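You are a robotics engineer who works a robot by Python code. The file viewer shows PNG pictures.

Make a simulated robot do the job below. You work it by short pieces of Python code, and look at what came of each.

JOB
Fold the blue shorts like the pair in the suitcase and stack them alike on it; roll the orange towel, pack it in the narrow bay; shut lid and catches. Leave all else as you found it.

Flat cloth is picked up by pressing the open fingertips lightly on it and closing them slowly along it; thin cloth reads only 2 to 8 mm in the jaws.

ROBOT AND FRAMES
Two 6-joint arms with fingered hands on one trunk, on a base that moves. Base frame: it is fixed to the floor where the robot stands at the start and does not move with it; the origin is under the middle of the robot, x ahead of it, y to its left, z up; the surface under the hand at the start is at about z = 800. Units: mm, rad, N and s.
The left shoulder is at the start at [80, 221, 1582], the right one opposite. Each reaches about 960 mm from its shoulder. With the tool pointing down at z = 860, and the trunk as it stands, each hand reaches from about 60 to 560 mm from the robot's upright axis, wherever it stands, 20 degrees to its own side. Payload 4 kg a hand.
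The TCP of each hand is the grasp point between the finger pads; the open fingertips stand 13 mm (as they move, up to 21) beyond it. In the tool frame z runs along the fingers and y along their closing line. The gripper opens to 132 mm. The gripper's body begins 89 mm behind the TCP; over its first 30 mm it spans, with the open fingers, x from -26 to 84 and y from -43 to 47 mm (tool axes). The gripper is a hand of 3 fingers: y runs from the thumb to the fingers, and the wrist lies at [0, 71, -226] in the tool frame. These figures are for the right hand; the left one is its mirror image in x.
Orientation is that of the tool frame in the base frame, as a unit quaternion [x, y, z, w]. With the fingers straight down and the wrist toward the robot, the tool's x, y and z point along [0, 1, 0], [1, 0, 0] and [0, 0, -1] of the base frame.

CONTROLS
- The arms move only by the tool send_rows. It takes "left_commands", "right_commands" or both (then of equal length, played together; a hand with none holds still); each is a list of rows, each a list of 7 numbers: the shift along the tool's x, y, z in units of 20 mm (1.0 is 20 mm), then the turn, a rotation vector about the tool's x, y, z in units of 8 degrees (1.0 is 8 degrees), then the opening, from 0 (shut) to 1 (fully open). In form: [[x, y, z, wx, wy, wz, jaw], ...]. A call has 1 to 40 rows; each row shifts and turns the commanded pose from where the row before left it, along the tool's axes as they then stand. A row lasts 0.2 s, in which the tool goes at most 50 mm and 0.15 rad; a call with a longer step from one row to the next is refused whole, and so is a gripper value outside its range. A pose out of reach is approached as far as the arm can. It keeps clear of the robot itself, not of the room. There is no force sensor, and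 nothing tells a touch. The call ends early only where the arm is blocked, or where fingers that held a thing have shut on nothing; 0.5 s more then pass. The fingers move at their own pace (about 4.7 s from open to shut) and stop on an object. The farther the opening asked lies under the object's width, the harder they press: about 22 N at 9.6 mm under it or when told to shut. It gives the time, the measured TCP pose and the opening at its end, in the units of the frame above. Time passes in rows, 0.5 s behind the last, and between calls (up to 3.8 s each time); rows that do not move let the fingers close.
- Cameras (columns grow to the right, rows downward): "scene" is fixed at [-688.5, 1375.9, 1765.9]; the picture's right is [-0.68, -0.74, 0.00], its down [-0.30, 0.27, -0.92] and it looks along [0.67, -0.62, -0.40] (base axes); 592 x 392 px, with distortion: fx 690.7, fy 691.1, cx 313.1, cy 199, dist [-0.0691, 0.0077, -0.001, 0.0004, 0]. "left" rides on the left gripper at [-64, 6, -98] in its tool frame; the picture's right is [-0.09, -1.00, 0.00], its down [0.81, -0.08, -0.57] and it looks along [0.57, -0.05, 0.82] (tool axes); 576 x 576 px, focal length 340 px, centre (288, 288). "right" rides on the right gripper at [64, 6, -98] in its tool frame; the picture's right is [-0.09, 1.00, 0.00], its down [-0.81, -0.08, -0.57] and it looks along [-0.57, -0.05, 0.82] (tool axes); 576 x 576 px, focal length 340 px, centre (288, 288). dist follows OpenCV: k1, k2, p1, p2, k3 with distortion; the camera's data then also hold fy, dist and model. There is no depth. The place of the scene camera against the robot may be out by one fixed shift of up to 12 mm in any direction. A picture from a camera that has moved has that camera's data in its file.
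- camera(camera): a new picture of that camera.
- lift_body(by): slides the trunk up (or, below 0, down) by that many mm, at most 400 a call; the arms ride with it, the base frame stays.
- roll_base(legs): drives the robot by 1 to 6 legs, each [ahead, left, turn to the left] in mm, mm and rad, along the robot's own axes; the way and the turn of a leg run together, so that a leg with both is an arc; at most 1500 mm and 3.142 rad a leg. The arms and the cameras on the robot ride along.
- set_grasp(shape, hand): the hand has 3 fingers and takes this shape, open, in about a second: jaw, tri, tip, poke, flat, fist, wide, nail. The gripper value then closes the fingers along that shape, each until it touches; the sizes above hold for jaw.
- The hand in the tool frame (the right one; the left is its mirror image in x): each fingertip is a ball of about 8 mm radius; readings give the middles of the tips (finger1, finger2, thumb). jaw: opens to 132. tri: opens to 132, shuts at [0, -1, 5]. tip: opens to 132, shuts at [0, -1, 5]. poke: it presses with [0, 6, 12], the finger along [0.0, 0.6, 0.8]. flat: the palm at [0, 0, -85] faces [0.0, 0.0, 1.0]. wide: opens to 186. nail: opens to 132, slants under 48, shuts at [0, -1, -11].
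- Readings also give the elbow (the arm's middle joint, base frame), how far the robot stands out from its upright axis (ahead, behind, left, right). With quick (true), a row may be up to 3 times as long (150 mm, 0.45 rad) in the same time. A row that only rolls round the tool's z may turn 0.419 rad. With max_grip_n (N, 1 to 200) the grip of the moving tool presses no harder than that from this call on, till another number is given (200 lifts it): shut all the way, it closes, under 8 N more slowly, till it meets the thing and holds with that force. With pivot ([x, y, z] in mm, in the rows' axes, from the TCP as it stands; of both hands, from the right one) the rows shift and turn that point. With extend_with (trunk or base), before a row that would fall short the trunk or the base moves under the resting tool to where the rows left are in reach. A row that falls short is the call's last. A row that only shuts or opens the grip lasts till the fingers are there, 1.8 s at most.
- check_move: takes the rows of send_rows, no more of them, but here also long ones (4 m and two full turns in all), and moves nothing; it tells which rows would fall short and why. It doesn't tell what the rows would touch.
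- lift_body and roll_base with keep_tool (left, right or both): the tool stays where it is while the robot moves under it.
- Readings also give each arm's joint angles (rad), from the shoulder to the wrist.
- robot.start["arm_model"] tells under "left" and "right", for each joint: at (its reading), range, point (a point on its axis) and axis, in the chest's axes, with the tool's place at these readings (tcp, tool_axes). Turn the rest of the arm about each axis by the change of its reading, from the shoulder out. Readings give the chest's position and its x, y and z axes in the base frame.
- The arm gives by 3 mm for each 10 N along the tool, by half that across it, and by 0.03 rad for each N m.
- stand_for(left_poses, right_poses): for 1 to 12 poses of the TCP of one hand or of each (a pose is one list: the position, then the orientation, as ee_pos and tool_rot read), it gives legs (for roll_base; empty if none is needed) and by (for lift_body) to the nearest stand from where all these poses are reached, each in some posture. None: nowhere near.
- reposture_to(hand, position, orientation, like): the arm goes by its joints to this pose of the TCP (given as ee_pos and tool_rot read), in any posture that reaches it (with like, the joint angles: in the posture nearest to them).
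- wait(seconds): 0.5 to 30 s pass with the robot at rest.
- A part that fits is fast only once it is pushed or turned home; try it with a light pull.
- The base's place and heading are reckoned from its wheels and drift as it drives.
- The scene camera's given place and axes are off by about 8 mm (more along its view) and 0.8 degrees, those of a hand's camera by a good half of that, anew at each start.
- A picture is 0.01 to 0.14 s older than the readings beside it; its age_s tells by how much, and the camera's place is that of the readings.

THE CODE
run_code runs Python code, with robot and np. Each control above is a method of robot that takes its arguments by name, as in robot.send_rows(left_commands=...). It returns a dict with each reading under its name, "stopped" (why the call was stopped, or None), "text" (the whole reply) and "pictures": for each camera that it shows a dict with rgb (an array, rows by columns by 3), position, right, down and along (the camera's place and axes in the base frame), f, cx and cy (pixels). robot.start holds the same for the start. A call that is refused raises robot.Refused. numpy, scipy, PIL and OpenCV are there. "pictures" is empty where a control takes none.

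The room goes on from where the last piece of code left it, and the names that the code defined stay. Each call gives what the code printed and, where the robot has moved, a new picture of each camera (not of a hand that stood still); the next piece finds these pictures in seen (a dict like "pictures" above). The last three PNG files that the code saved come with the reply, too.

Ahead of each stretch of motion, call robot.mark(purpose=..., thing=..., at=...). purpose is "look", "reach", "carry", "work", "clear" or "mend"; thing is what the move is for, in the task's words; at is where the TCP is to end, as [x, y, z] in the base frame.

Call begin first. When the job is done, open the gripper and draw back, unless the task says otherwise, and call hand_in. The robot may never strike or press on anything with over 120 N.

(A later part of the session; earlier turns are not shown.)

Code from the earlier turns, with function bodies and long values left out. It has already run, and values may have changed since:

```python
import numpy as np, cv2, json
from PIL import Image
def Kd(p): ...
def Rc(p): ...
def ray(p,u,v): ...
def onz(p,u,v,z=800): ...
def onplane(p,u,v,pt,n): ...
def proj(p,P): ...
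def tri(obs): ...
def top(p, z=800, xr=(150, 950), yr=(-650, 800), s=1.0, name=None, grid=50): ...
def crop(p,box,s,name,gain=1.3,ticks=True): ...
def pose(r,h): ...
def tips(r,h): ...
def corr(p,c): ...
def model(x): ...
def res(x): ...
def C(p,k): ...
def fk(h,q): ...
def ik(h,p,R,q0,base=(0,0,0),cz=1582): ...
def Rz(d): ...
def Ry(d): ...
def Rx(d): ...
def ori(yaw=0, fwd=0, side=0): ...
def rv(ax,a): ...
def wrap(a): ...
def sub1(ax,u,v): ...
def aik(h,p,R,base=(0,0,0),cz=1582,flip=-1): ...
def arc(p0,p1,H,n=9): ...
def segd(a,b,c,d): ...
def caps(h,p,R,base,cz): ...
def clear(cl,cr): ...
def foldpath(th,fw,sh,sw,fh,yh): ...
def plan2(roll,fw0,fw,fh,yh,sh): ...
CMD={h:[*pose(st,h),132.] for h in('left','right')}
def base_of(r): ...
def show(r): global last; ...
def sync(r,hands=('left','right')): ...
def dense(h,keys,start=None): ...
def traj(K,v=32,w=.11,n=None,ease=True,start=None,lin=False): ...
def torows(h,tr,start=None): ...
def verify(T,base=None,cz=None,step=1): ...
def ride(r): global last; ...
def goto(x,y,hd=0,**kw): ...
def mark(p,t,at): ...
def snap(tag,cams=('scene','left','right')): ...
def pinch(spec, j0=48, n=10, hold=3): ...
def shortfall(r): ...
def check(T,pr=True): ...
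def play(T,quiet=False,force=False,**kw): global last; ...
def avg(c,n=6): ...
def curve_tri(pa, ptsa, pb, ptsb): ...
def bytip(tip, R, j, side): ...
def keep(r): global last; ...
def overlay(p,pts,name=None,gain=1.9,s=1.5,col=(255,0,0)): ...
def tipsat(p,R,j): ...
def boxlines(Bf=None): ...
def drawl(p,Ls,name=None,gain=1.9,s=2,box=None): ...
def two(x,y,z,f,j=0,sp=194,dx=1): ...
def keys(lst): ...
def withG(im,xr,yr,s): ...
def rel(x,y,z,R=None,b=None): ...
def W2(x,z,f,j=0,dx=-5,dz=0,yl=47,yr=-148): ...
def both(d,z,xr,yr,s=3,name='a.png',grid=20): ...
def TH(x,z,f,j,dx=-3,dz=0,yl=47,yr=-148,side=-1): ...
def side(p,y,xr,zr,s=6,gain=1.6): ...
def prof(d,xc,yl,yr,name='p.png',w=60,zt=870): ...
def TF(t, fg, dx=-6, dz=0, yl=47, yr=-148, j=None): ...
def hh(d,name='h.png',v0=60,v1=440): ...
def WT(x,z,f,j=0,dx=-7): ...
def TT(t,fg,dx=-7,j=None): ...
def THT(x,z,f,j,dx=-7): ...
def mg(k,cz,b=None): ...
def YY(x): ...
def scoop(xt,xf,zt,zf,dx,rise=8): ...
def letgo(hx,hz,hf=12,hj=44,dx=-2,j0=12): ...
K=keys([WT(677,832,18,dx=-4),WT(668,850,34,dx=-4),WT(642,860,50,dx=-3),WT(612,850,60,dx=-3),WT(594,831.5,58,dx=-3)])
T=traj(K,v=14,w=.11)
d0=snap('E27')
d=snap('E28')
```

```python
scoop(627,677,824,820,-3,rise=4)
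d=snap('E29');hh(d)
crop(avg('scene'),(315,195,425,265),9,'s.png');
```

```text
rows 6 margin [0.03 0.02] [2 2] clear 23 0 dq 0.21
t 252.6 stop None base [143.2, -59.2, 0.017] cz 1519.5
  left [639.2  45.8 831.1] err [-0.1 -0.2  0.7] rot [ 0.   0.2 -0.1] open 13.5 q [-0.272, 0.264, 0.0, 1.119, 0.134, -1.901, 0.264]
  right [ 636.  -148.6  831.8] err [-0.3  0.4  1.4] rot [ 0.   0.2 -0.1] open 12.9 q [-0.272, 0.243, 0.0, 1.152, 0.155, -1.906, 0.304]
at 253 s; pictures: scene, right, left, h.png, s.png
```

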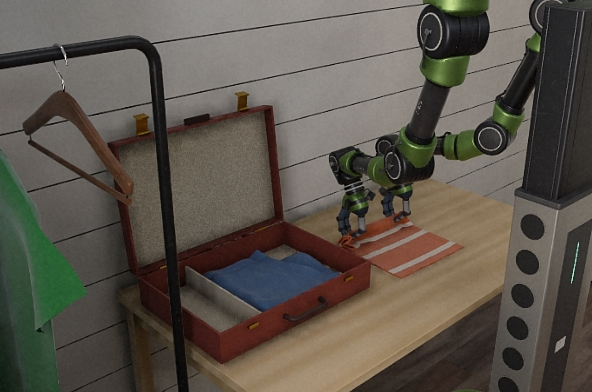

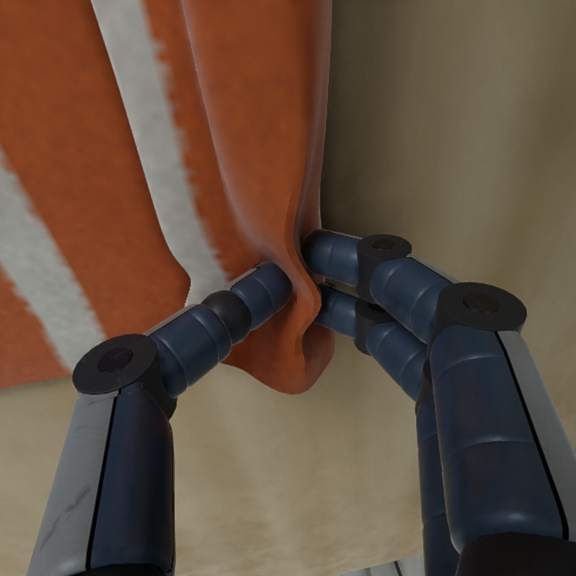

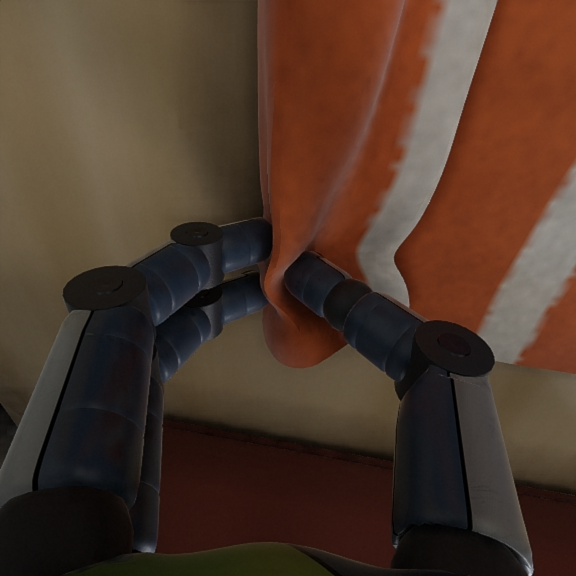

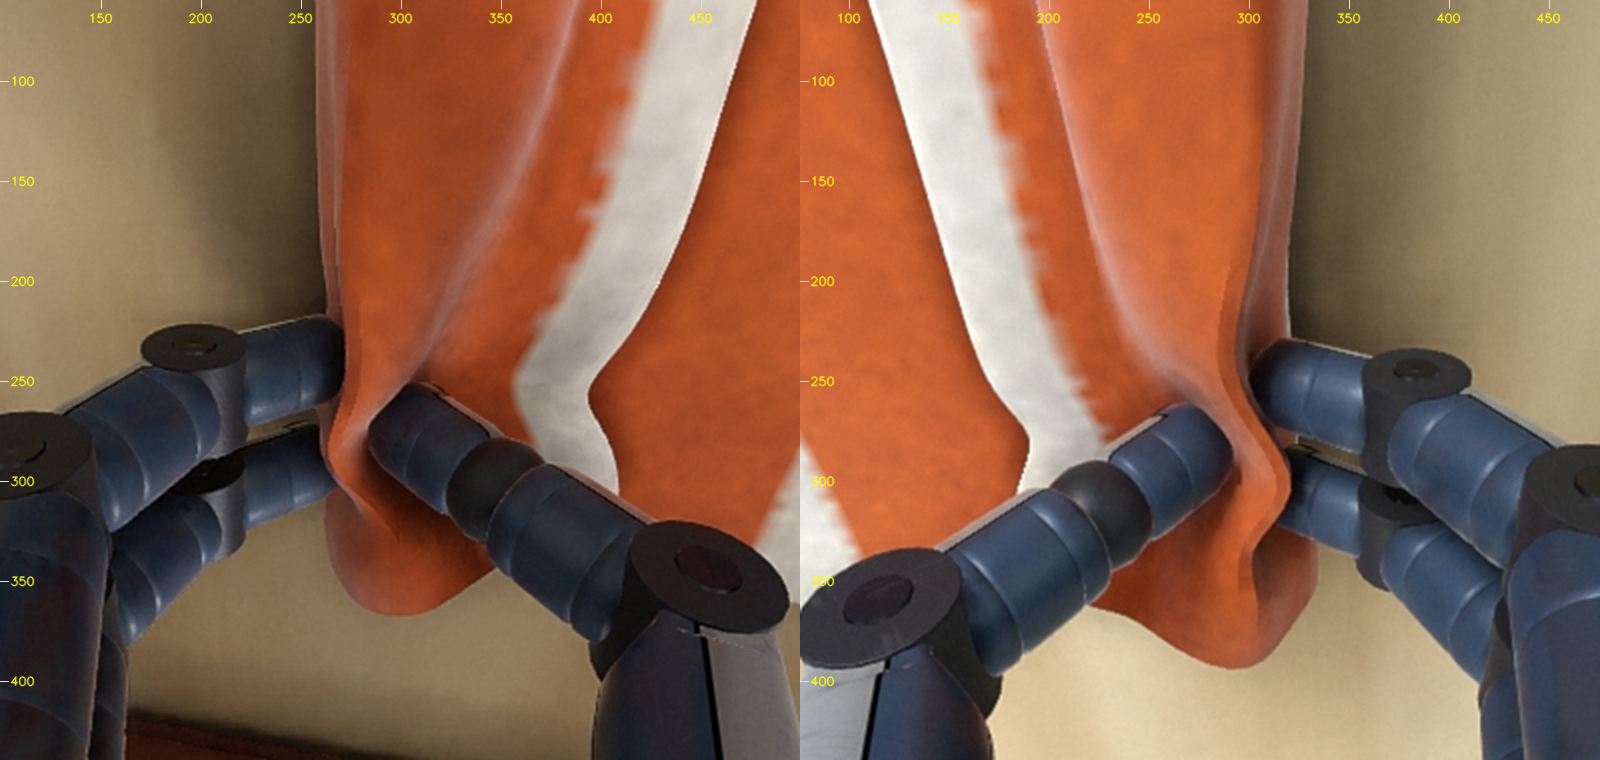

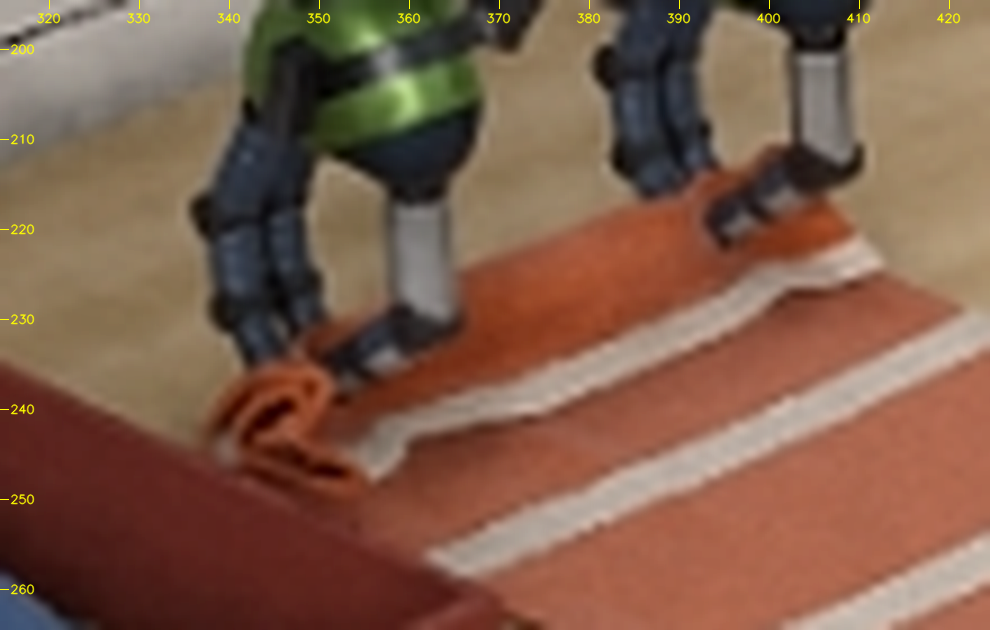

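```python
mark('work','orange towel',(556,46,832))
K=keys([WT(634,848,30,dx=-3),WT(608,861,50,dx=-2),WT(576,850,60,dx=-2),WT(556,832,58,dx=-2)])
T=traj(K,v=14,w=.11);verify(T);r=play(T)
d0=snap('E30');crop(avg('scene'),(330,205,440,275),7,'s0.png')
assert min(CMDo for CMDo in (r['left']['gripper_opening'] if 'left' in r and isinstance(r['left'],dict) and 'gripper_opening' in r['left'] else 9,))>3
letgo(560,868,23,46,dx=-2,j0=13)
d=snap('E31')
both(d,815,(460,640),(-230,130),s=3,name='a.png')
crop(avg('scene'),(330,205,440,275),9,'s.png');
```

```text
rows 13 margin [0.13 0.13] [0 0] clear 23 8 dq 0.12
t 255.7 stop None base [143.3, -59.2, 0.017] cz 1519.6
  left [555.7  46.  833.3] err [-0.3  0.   1.3] rot [-0.  -0.   0.1] open 11.4 q [-0.595, -0.367, 0.0, 1.62, -0.204, -0.997, 0.668]
  right [ 553.4 -148.5  833.6] err [-0.6  0.5  1.6] rot [-0.2  0.  -0.2] open 11.7 q [-0.644, -0.365, 0.0, 1.62, -0.229, -1.018, 0.763]
rows 11 margin [0.11 0.11] [10 10] clear 23 3 dq 0.16
t 258.7 stop None base [143.2, -59.2, 0.017] cz 1519.5
  left [587.1  45.9 885.7] err [ 0.  -0.1  1.3] rot [ 0.   0.2 -0.1] open 45.6 q [-0.346, -0.054, 0.0, 1.674, 0.101, -1.902, 0.347]
  right [ 585.  -148.7  885.9] err [-0.1  0.3  1.5] rot [0.2 0.1 0. ] open 45.6 q [-0.356, -0.068, 0.0, 1.688, 0.117, -1.894, 0.394]
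at 259 s; pictures: scene, right, left, s0.png, a.png, s.png
```

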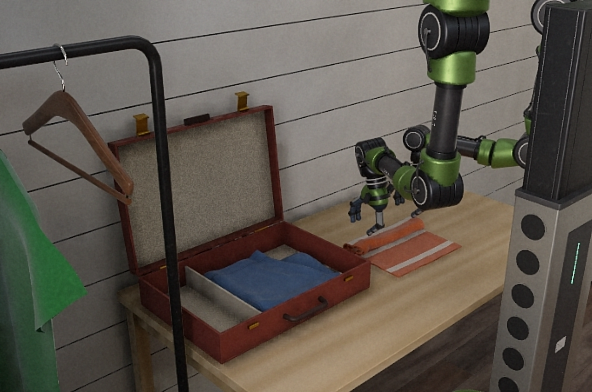

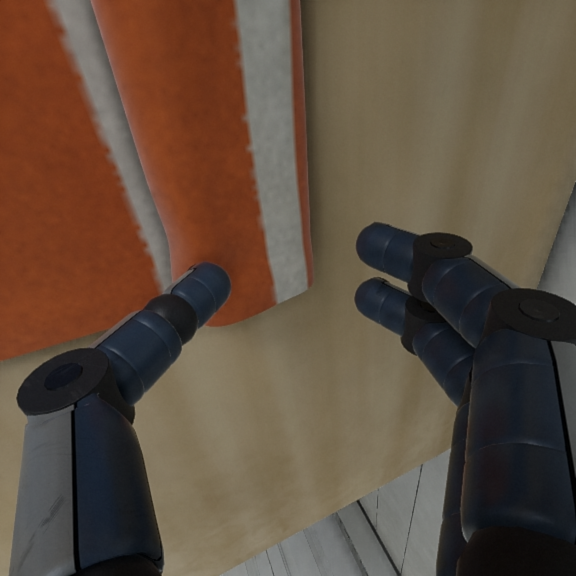

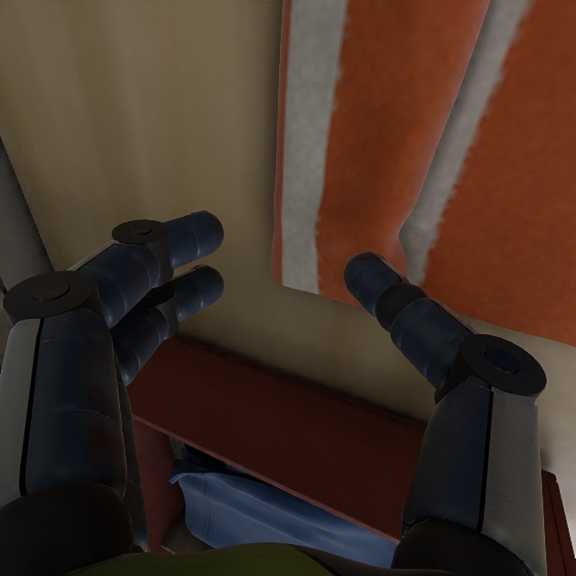

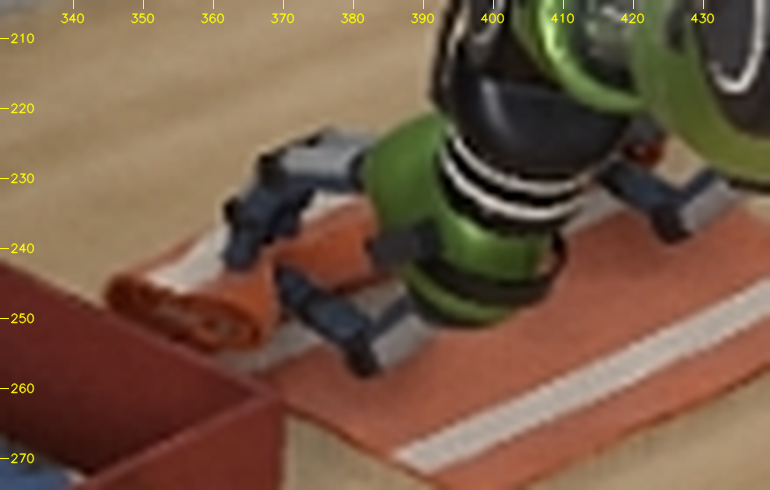

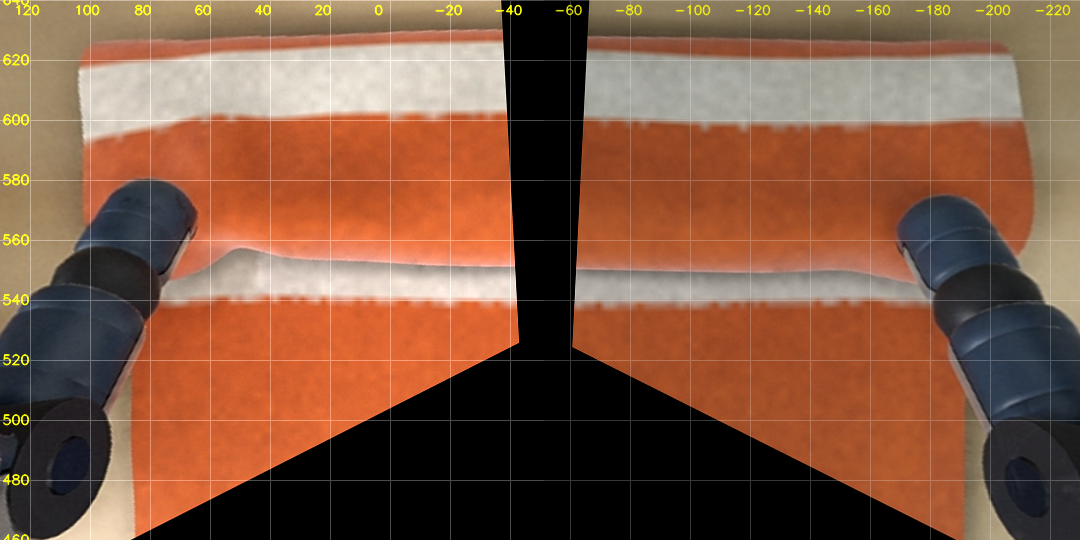

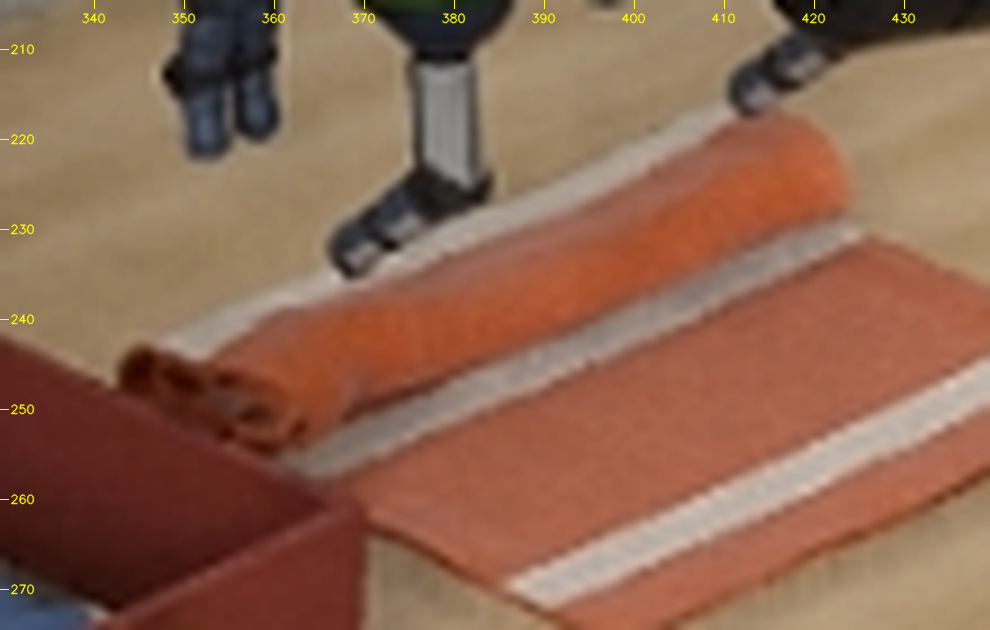

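```python
mark('reach','orange towel',(615,46,827))
keep(robot.lift_body(by=26,keep_tool='both'))
scoop(589,640,824,819.5,-1,rise=3)
d=snap('E32');hh(d)
crop(avg('scene'),(330,205,440,275),9,'s.png');
```

```text
t 259.9 stop None base [143.2, -59.2, 0.017] cz 1544.7
  left [586.5  45.8 884.6] err [-0.6 -0.2  0.2] rot [ 0.   0.2 -0.1] open 45.6 q [-0.347, -0.049, 0.0, 1.592, 0.098, -1.826, 0.34]
  right [ 585.1 -148.2  885.2] err [0.  0.8 0.8] rot [ 0.2  0.2 -0.1] open 45.6 q [-0.358, -0.061, 0.0, 1.606, 0.113, -1.819, 0.387]
rows 7 margin [0.06 0.06] [3 4] clear 22 0 dq 0.2
t 264.3 stop None base [143.3, -59.3, 0.017] cz 1544.7
  left [601.7  46.1 831.4] err [0.3 0.1 1.4] rot [0.  0.2 0. ] open 9.6 q [-0.286, 0.204, 0.0, 1.119, 0.152, -1.878, 0.274]
  right [ 600.3 -149.5  831. ] err [-0.1 -0.5  1. ] rot [-0.1  0.4  0.1] open 9.3 q [-0.288, 0.192, 0.0, 1.134, 0.171, -1.878, 0.311]
at 264 s; pictures: scene, right, left, h.png, s.png
```

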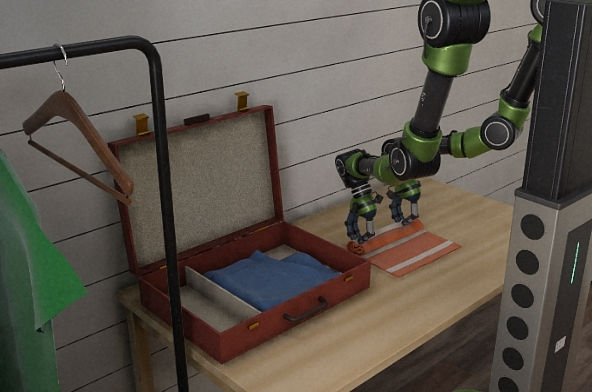

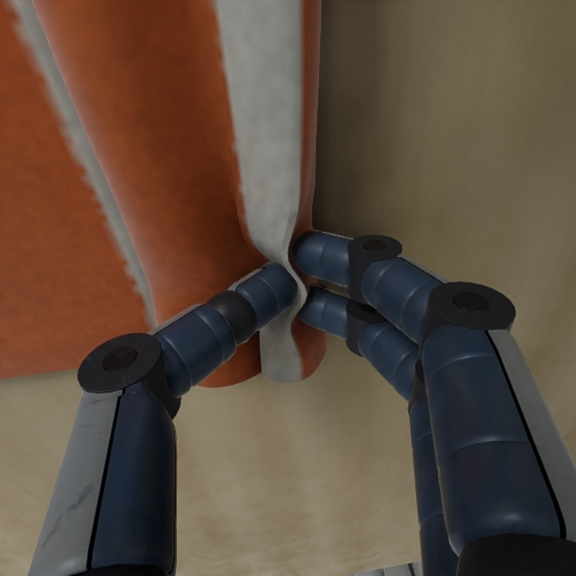

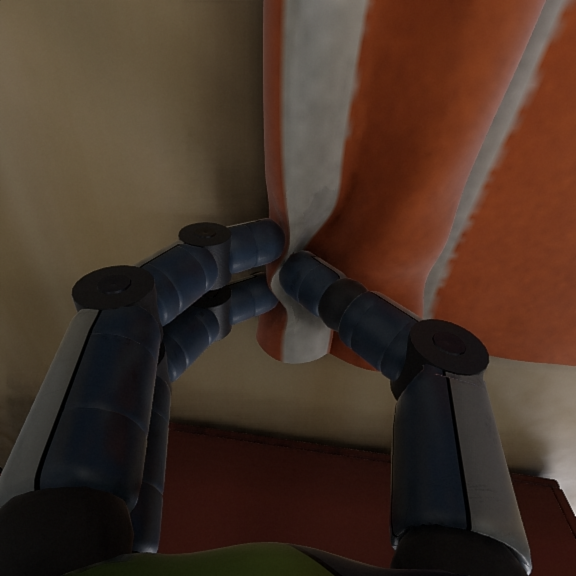

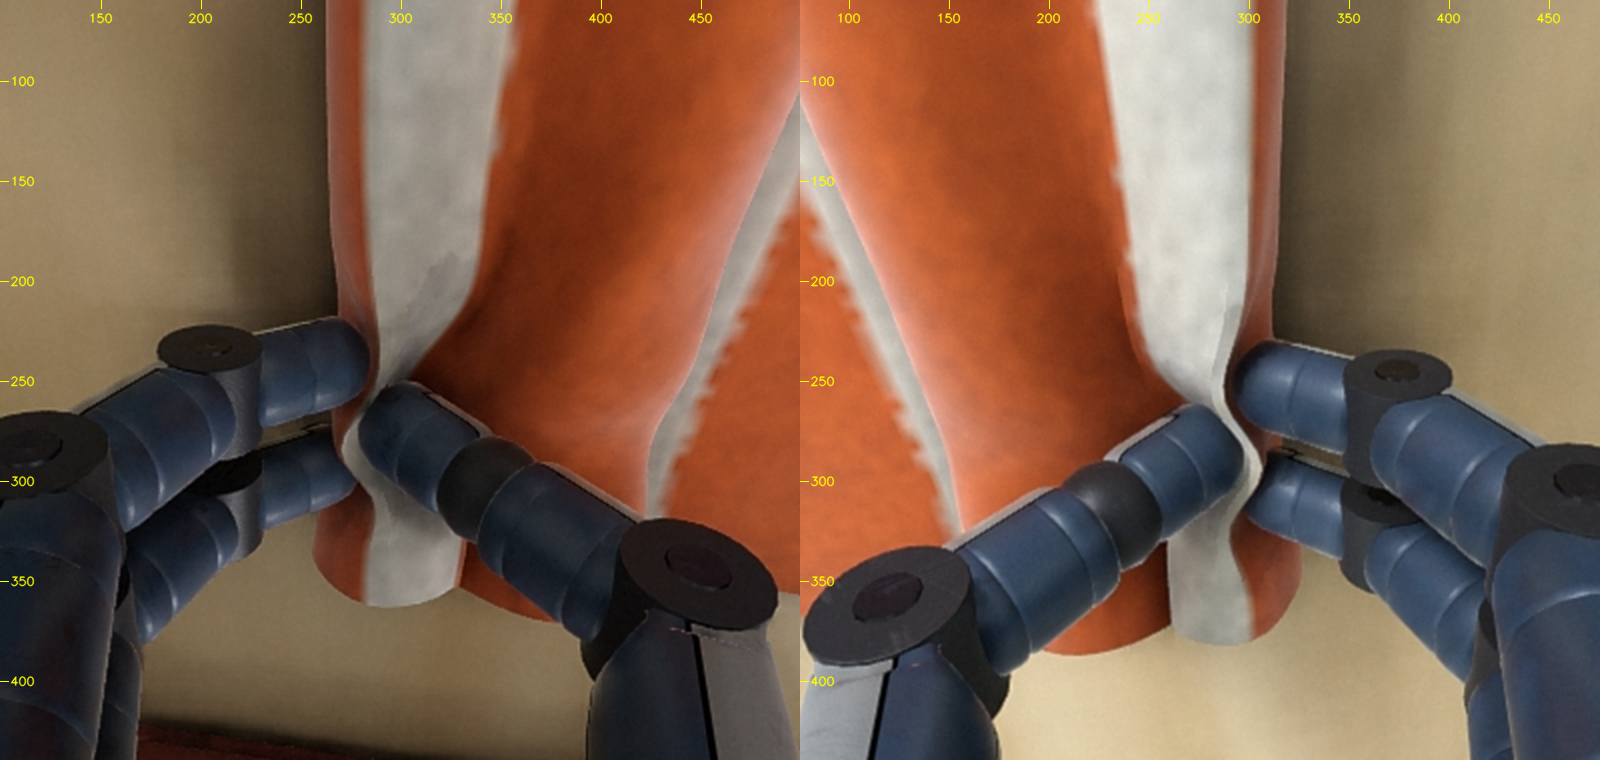

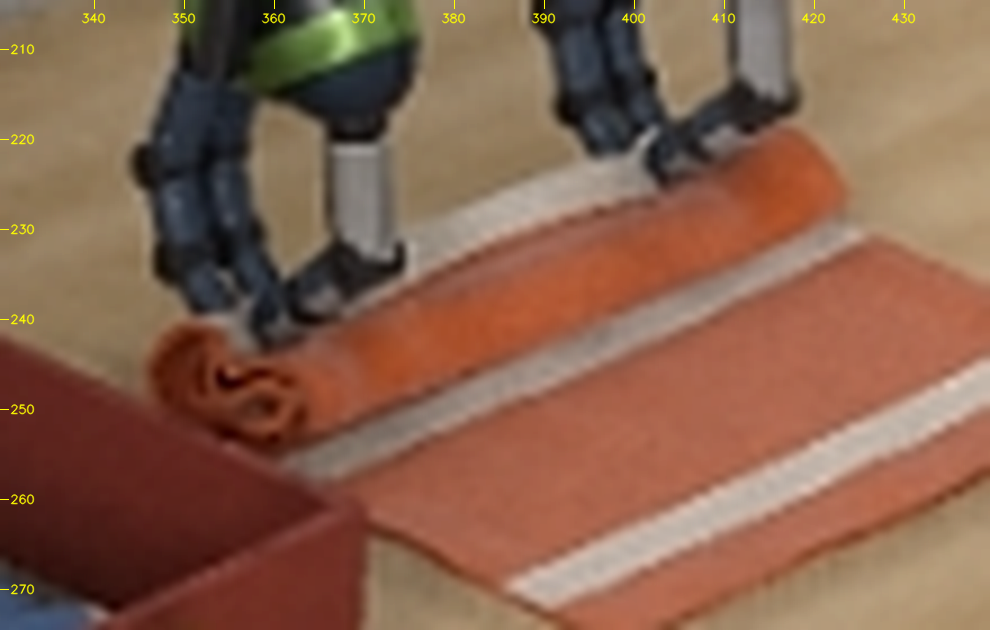

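```python
mark('work','orange towel',(521,46,833))
K=keys([WT(596,850,28,dx=-1),WT(570,867,48,dx=-1),WT(540,856,60,dx=-1),WT(521,833,58,dx=-1)])
T=traj(K,v=13,w=.11);verify(T);r=play(T)
d0=snap('E33');crop(avg('scene'),(335,210,445,280),9,'s0.png');hh(d0)
```

```text
rows 13 margin [0.16 0.16] [0 0] clear 23 0 dq 0.13
t 267.6 stop None base [143.2, -59.3, 0.017] cz 1544.7
  left [521.1  45.9 834.4] err [ 0.1 -0.1  1.4] rot [-0.3 -0.1 -0. ] open 8.7 q [-0.693, -0.405, 0.0, 1.566, -0.243, -0.923, 0.801]
  right [ 519.2 -149.   834.1] err [-0.8  0.   1.1] rot [-0.3  0.2 -0.3] open 9.0 q [-0.75, -0.396, 0.0, 1.562, -0.265, -0.96, 0.902]
at 268 s; pictures: scene, right, left, s0.png, h.png
```

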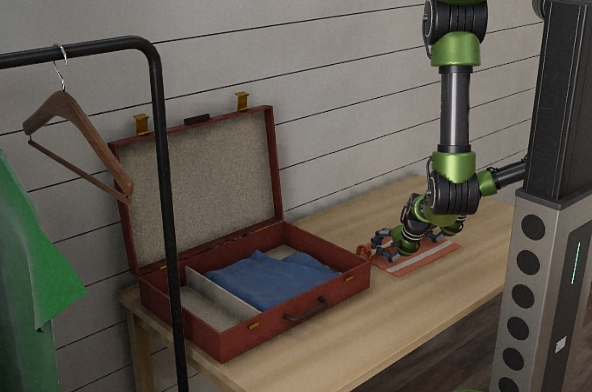

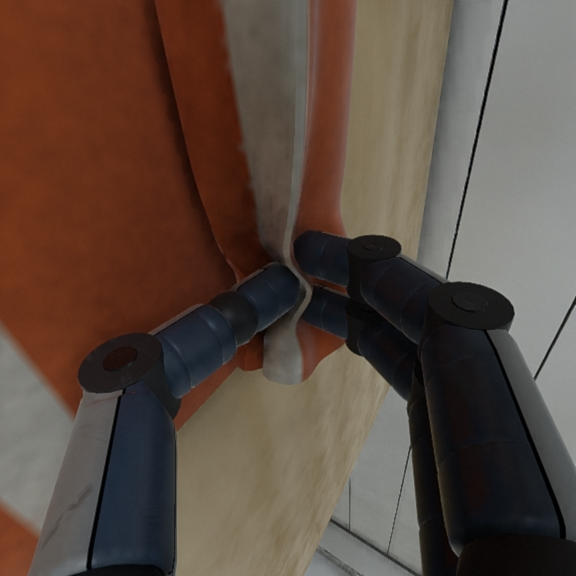

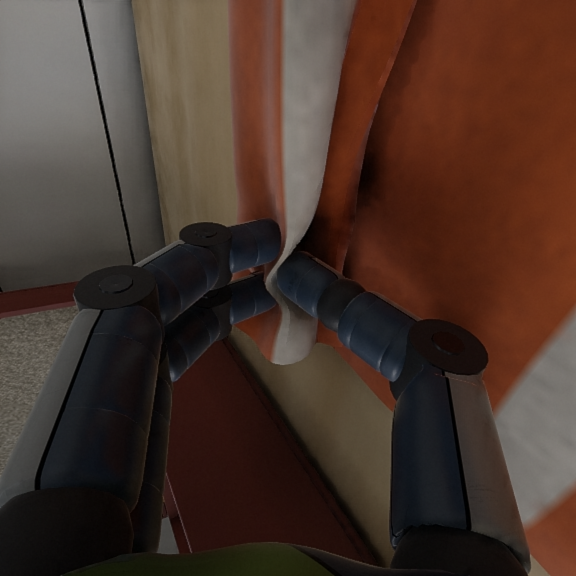

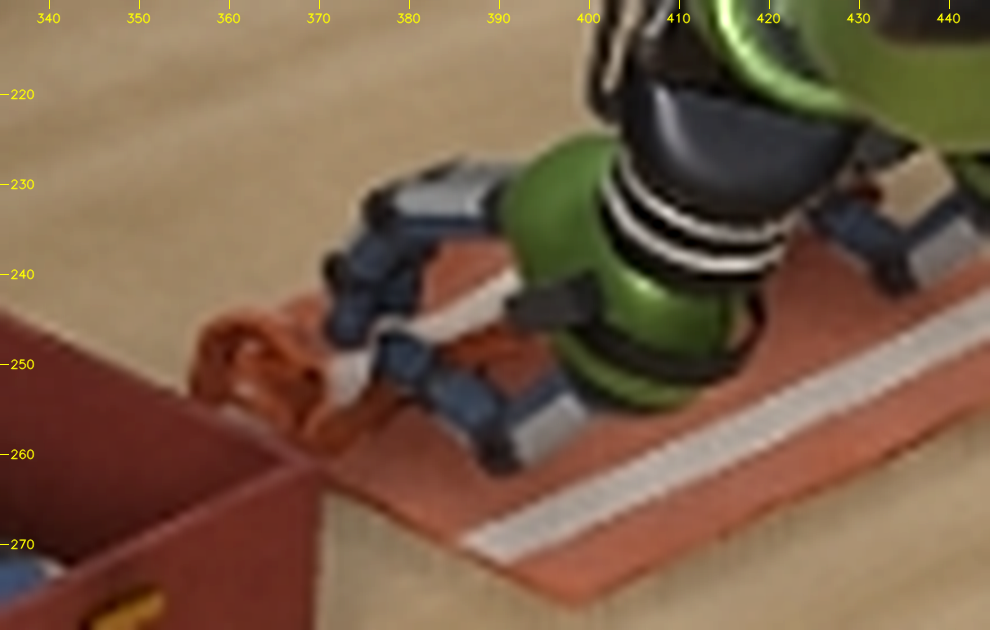

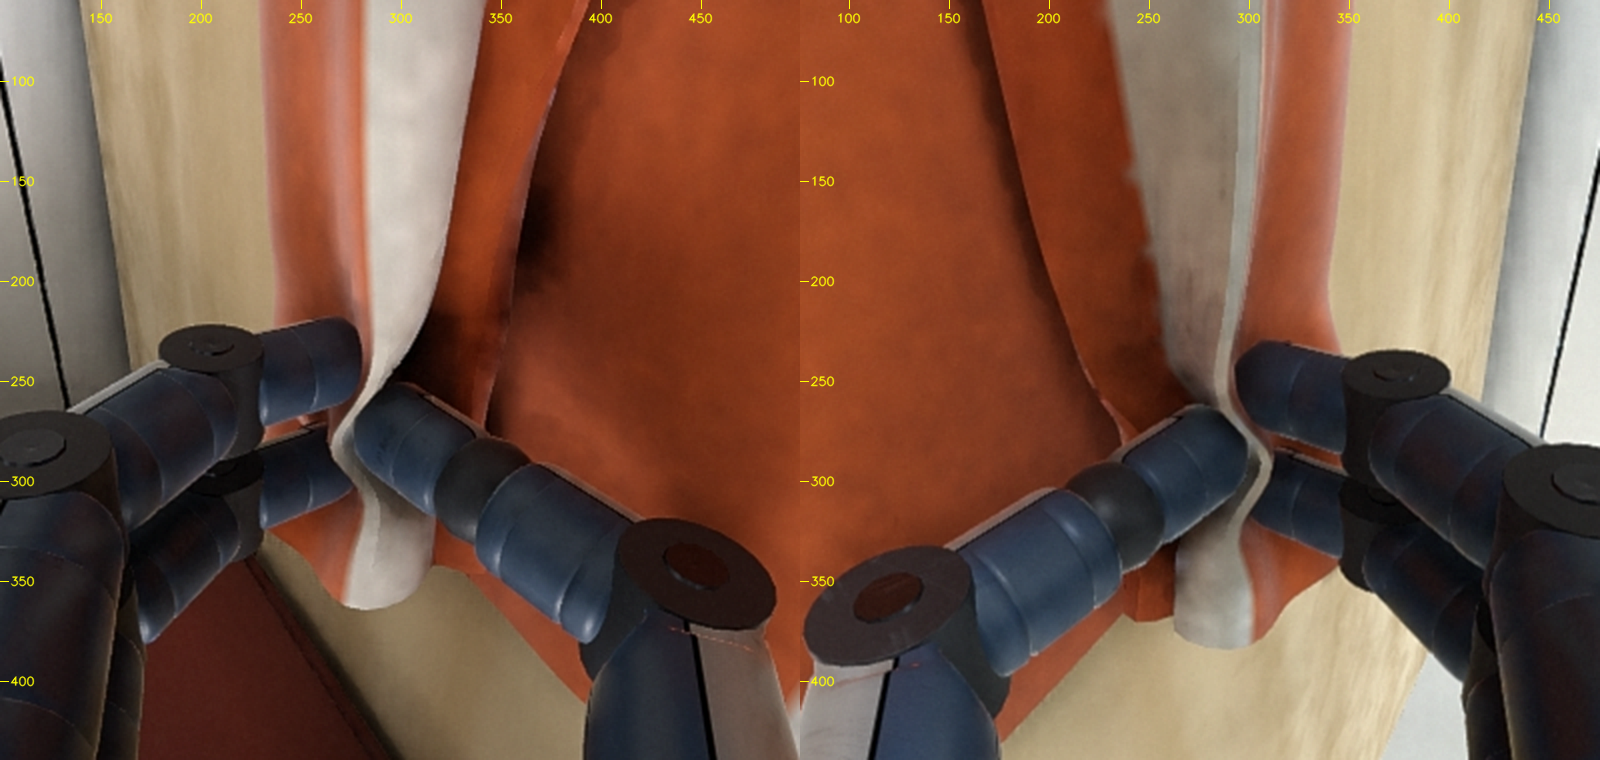

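```python
th=tipsat(*CMD['left'][:2],9)[2]
mark('clear','orange towel',(490,46,872))
T=traj(keys([THT(th[0]-1,th[2]+1,56,23,dx=-1)]),n=3,ease=False,lin=True)
K=keys([THT(th[0]-24,th[2]+3,49,34,dx=-1),THT(th[0]-42,th[2]+22,37,42,dx=-1),THT(462,856,24,44,dx=-1)])
T2=traj(K,v=15,w=.11,start={h:T[h][-1] for h in T})
T={h:T[h]+T2[h] for h in T};verify(T);play(T)
d=snap('E34')
both(d,818,(380,620),(-230,130),s=3,name='a.png')
prof(d,545,93,-199,w=70)
crop(avg('scene'),(335,210,445,280),9,'s.png');
```

```text
rows 10 margin [0.26 0.27] [9 9] clear 23 3 dq 0.15
t 270.1 stop None base [143.2, -59.2, 0.017] cz 1544.7
  left [488.1  45.5 873.5] err [ 0.2 -0.5  1.1] rot [-0.1 -0.1 -0.1] open 44.4 q [-0.473, -0.297, 0.0, 1.784, 0.124, -1.735, 0.459]
  right [ 486.7 -149.3  873.5] err [-0.2 -0.3  1.1] rot [-0.2 -0.2  0. ] open 42.3 q [-0.503, -0.3, 0.0, 1.787, 0.134, -1.728, 0.525]
at 270 s; pictures: scene, right, left, a.png, p.png, s.png
```

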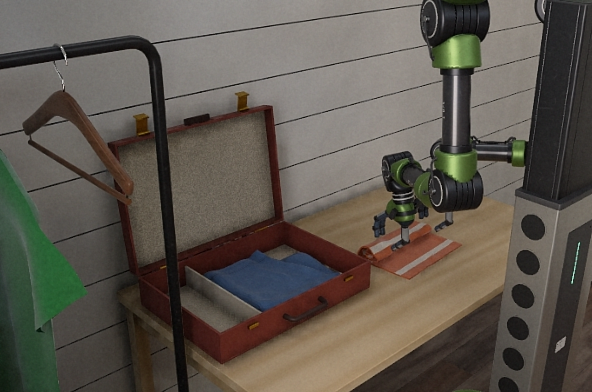

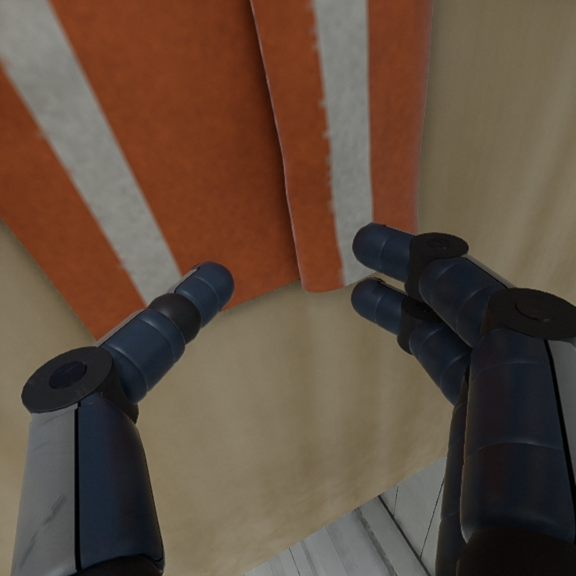

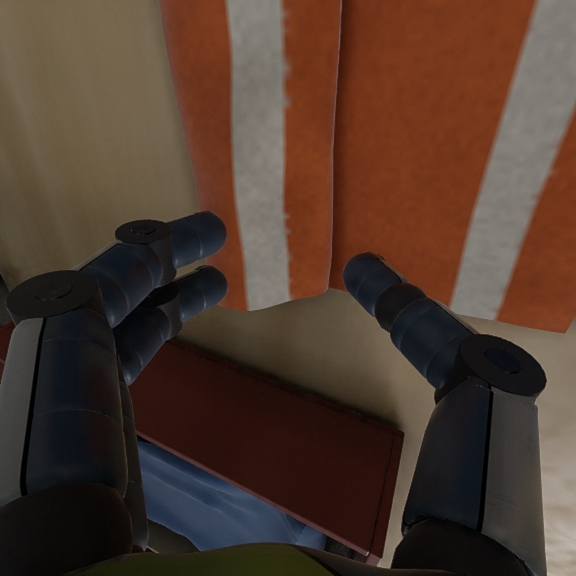

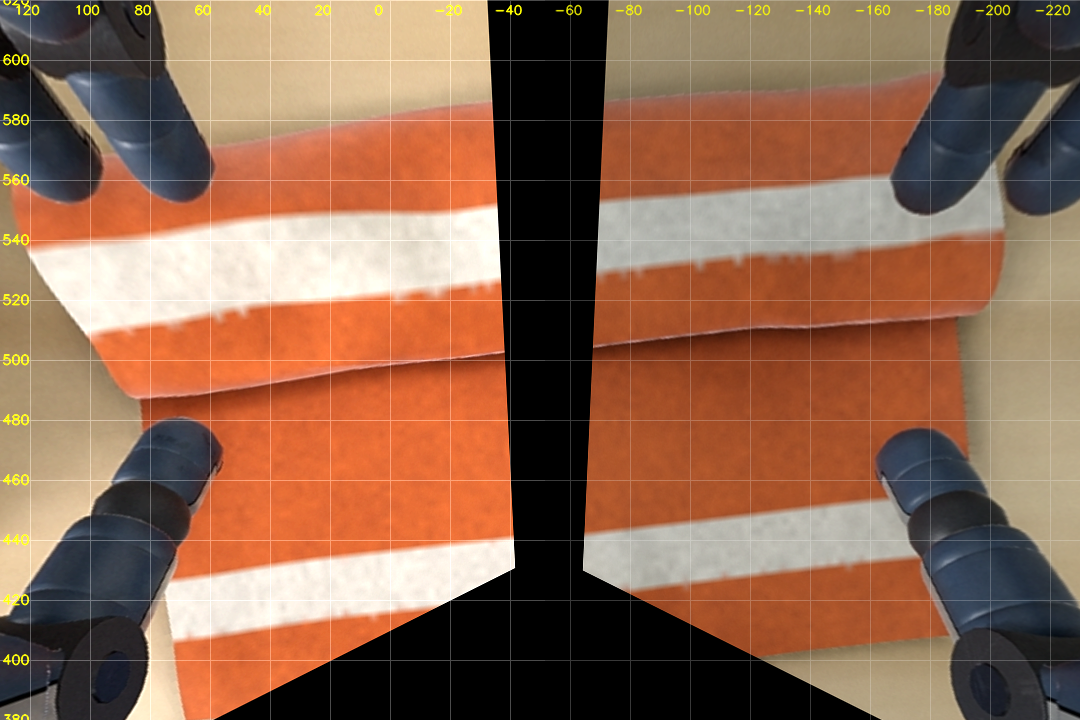

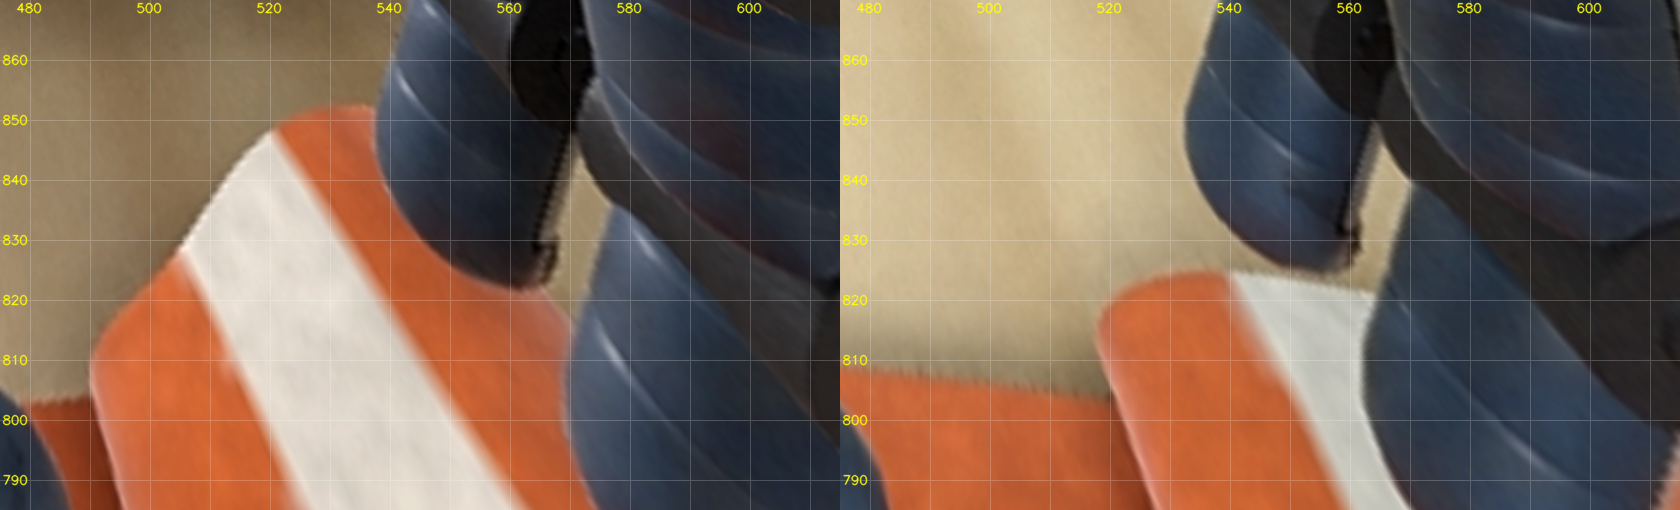

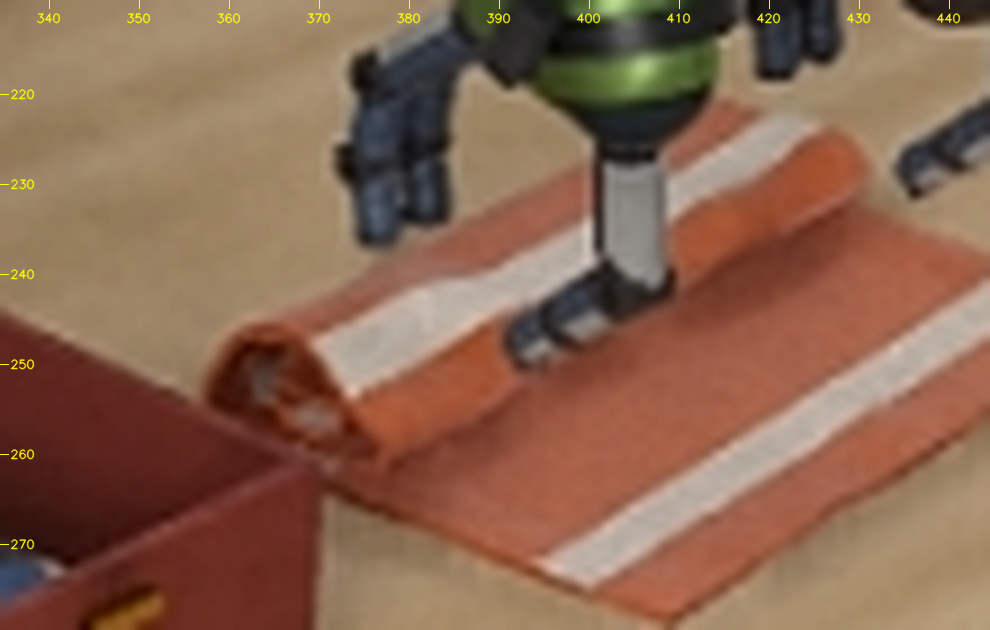

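```python
both(d,803.7,(340,620),(-240,130),s=3,name='a.png')
top(C(avg('scene'),'scene'),803.7,(330,680),(-280,140),s=2.5,name='t.png');
```

```text
at 270 s; pictures: a.png, t.png
```

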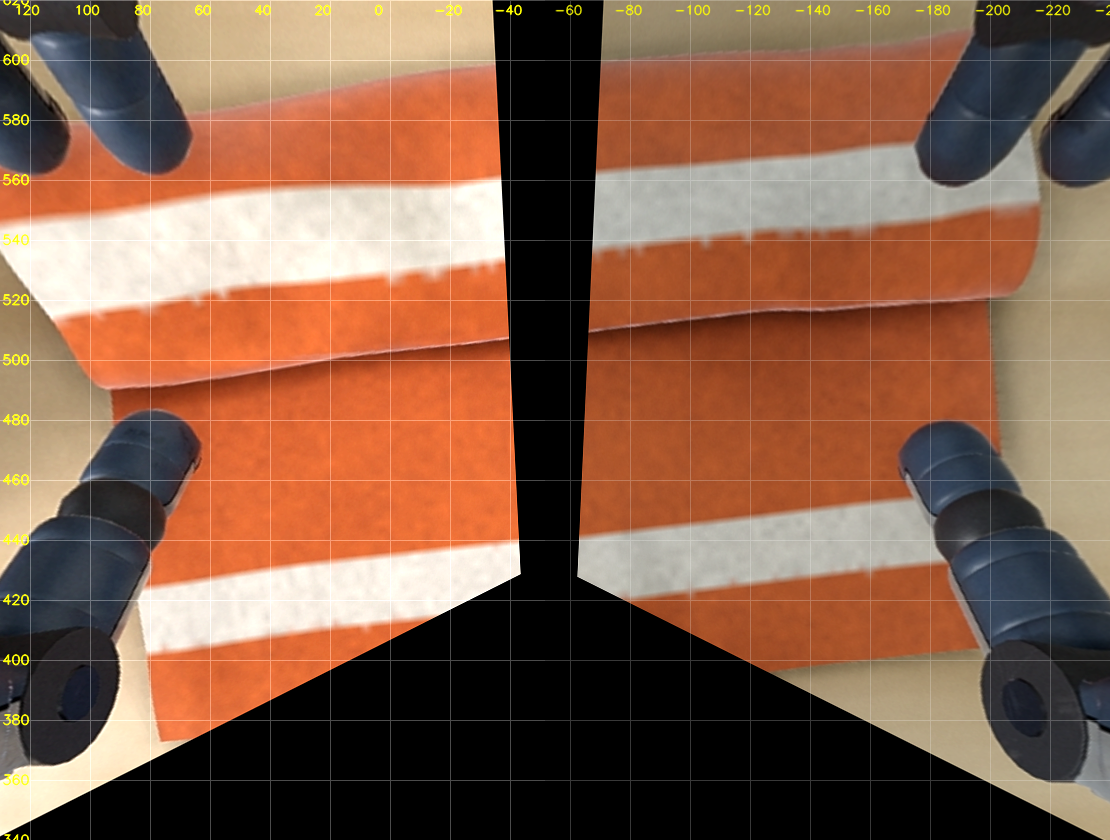

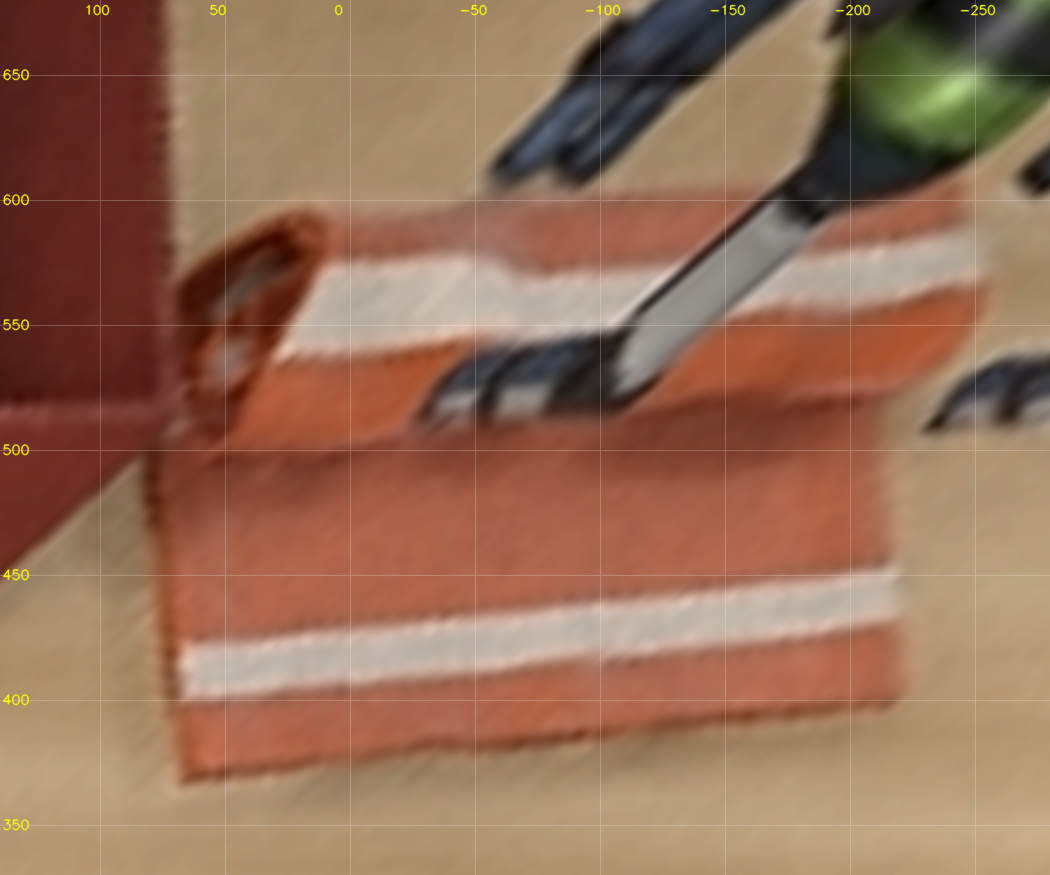

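```python
YW=6.3;O=np.array([388.5,-66,0]);U=np.array([np.cos(np.radians(YW)),np.sin(np.radians(YW)),0]);V=np.array([-U[1],U[0],0])
def WU(u,z,f,j,du=0,dz=0,yaw=YW):
    return {'left':(O+U*u+V*98+[0,0,z],ori(yaw,f),j),'right':(O+U*(u+du)-V*98+[0,0,z+dz],ori(yaw,f),j)}
def TU(t,fg,j=None):
    v=np.array(fg,float)-t;f=np.degrees(np.arctan2(v[1],v[0]));jj=np.linalg.norm(v)-16.6;R=ori(YW,f)
    return {h:(bytip(O+U*t[0]+V*s*98+[0,0,t[1]],R,jj,-1)[0],R,jj if j is None else j) for h,s in (('left',1),('right',-1))}
mark('reach','orange towel',TU((0,808),(45,810))['left'][0])
K=keys([TU((14,842),(62,854)),TU((-1,820),(45,825)),TU((-1,807.7),(45,809.6))])
T=traj(K,v=20,w=.11);verify(T);play(T,quiet=True)
d0=snap('E35')
mark('work','orange towel',TU((20,808),(41,810))['left'][0])
K=keys([TU((8,808.6),(44,809.6)),TU((21,809.6),(41,810),j=0)])
T=traj(K,n=7,ease=False,lin=True)
for h in T: T[h]+=[T[h][-1]]*1
play(T)
d=snap('E36')
Image.fromarray(np.vstack([np.hstack([crop(q['left'],(100,100,500,400),2,None,1.6),crop(q['right'],(76,100,476,400),2,None,1.6)]) for q in (d0,d)])).save('h.png')
```

```text
rows 8 margin [0.15 0.08] [7 7] clear 23 0 dq 0.1
t 274.6 stop None base [143.2, -59.2, 0.017] cz 1544.7
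  left [408.7  34.2 815.4] err [ 0.2 -0.6  1.1] rot [ 0.2 -0.2  0.1] open 10.5 q [-0.466, -0.211, 0.0, 1.513, 0.356, -1.878, 0.569]
  right [ 429.2 -160.6  815.8] err [-0.8 -0.6  1.5] rot [-0.5 -0.1  0. ] open 8.1 q [-0.435, -0.171, 0.0, 1.478, 0.218, -1.95, 0.358]
at 275 s; pictures: scene, right, left, h.png
```

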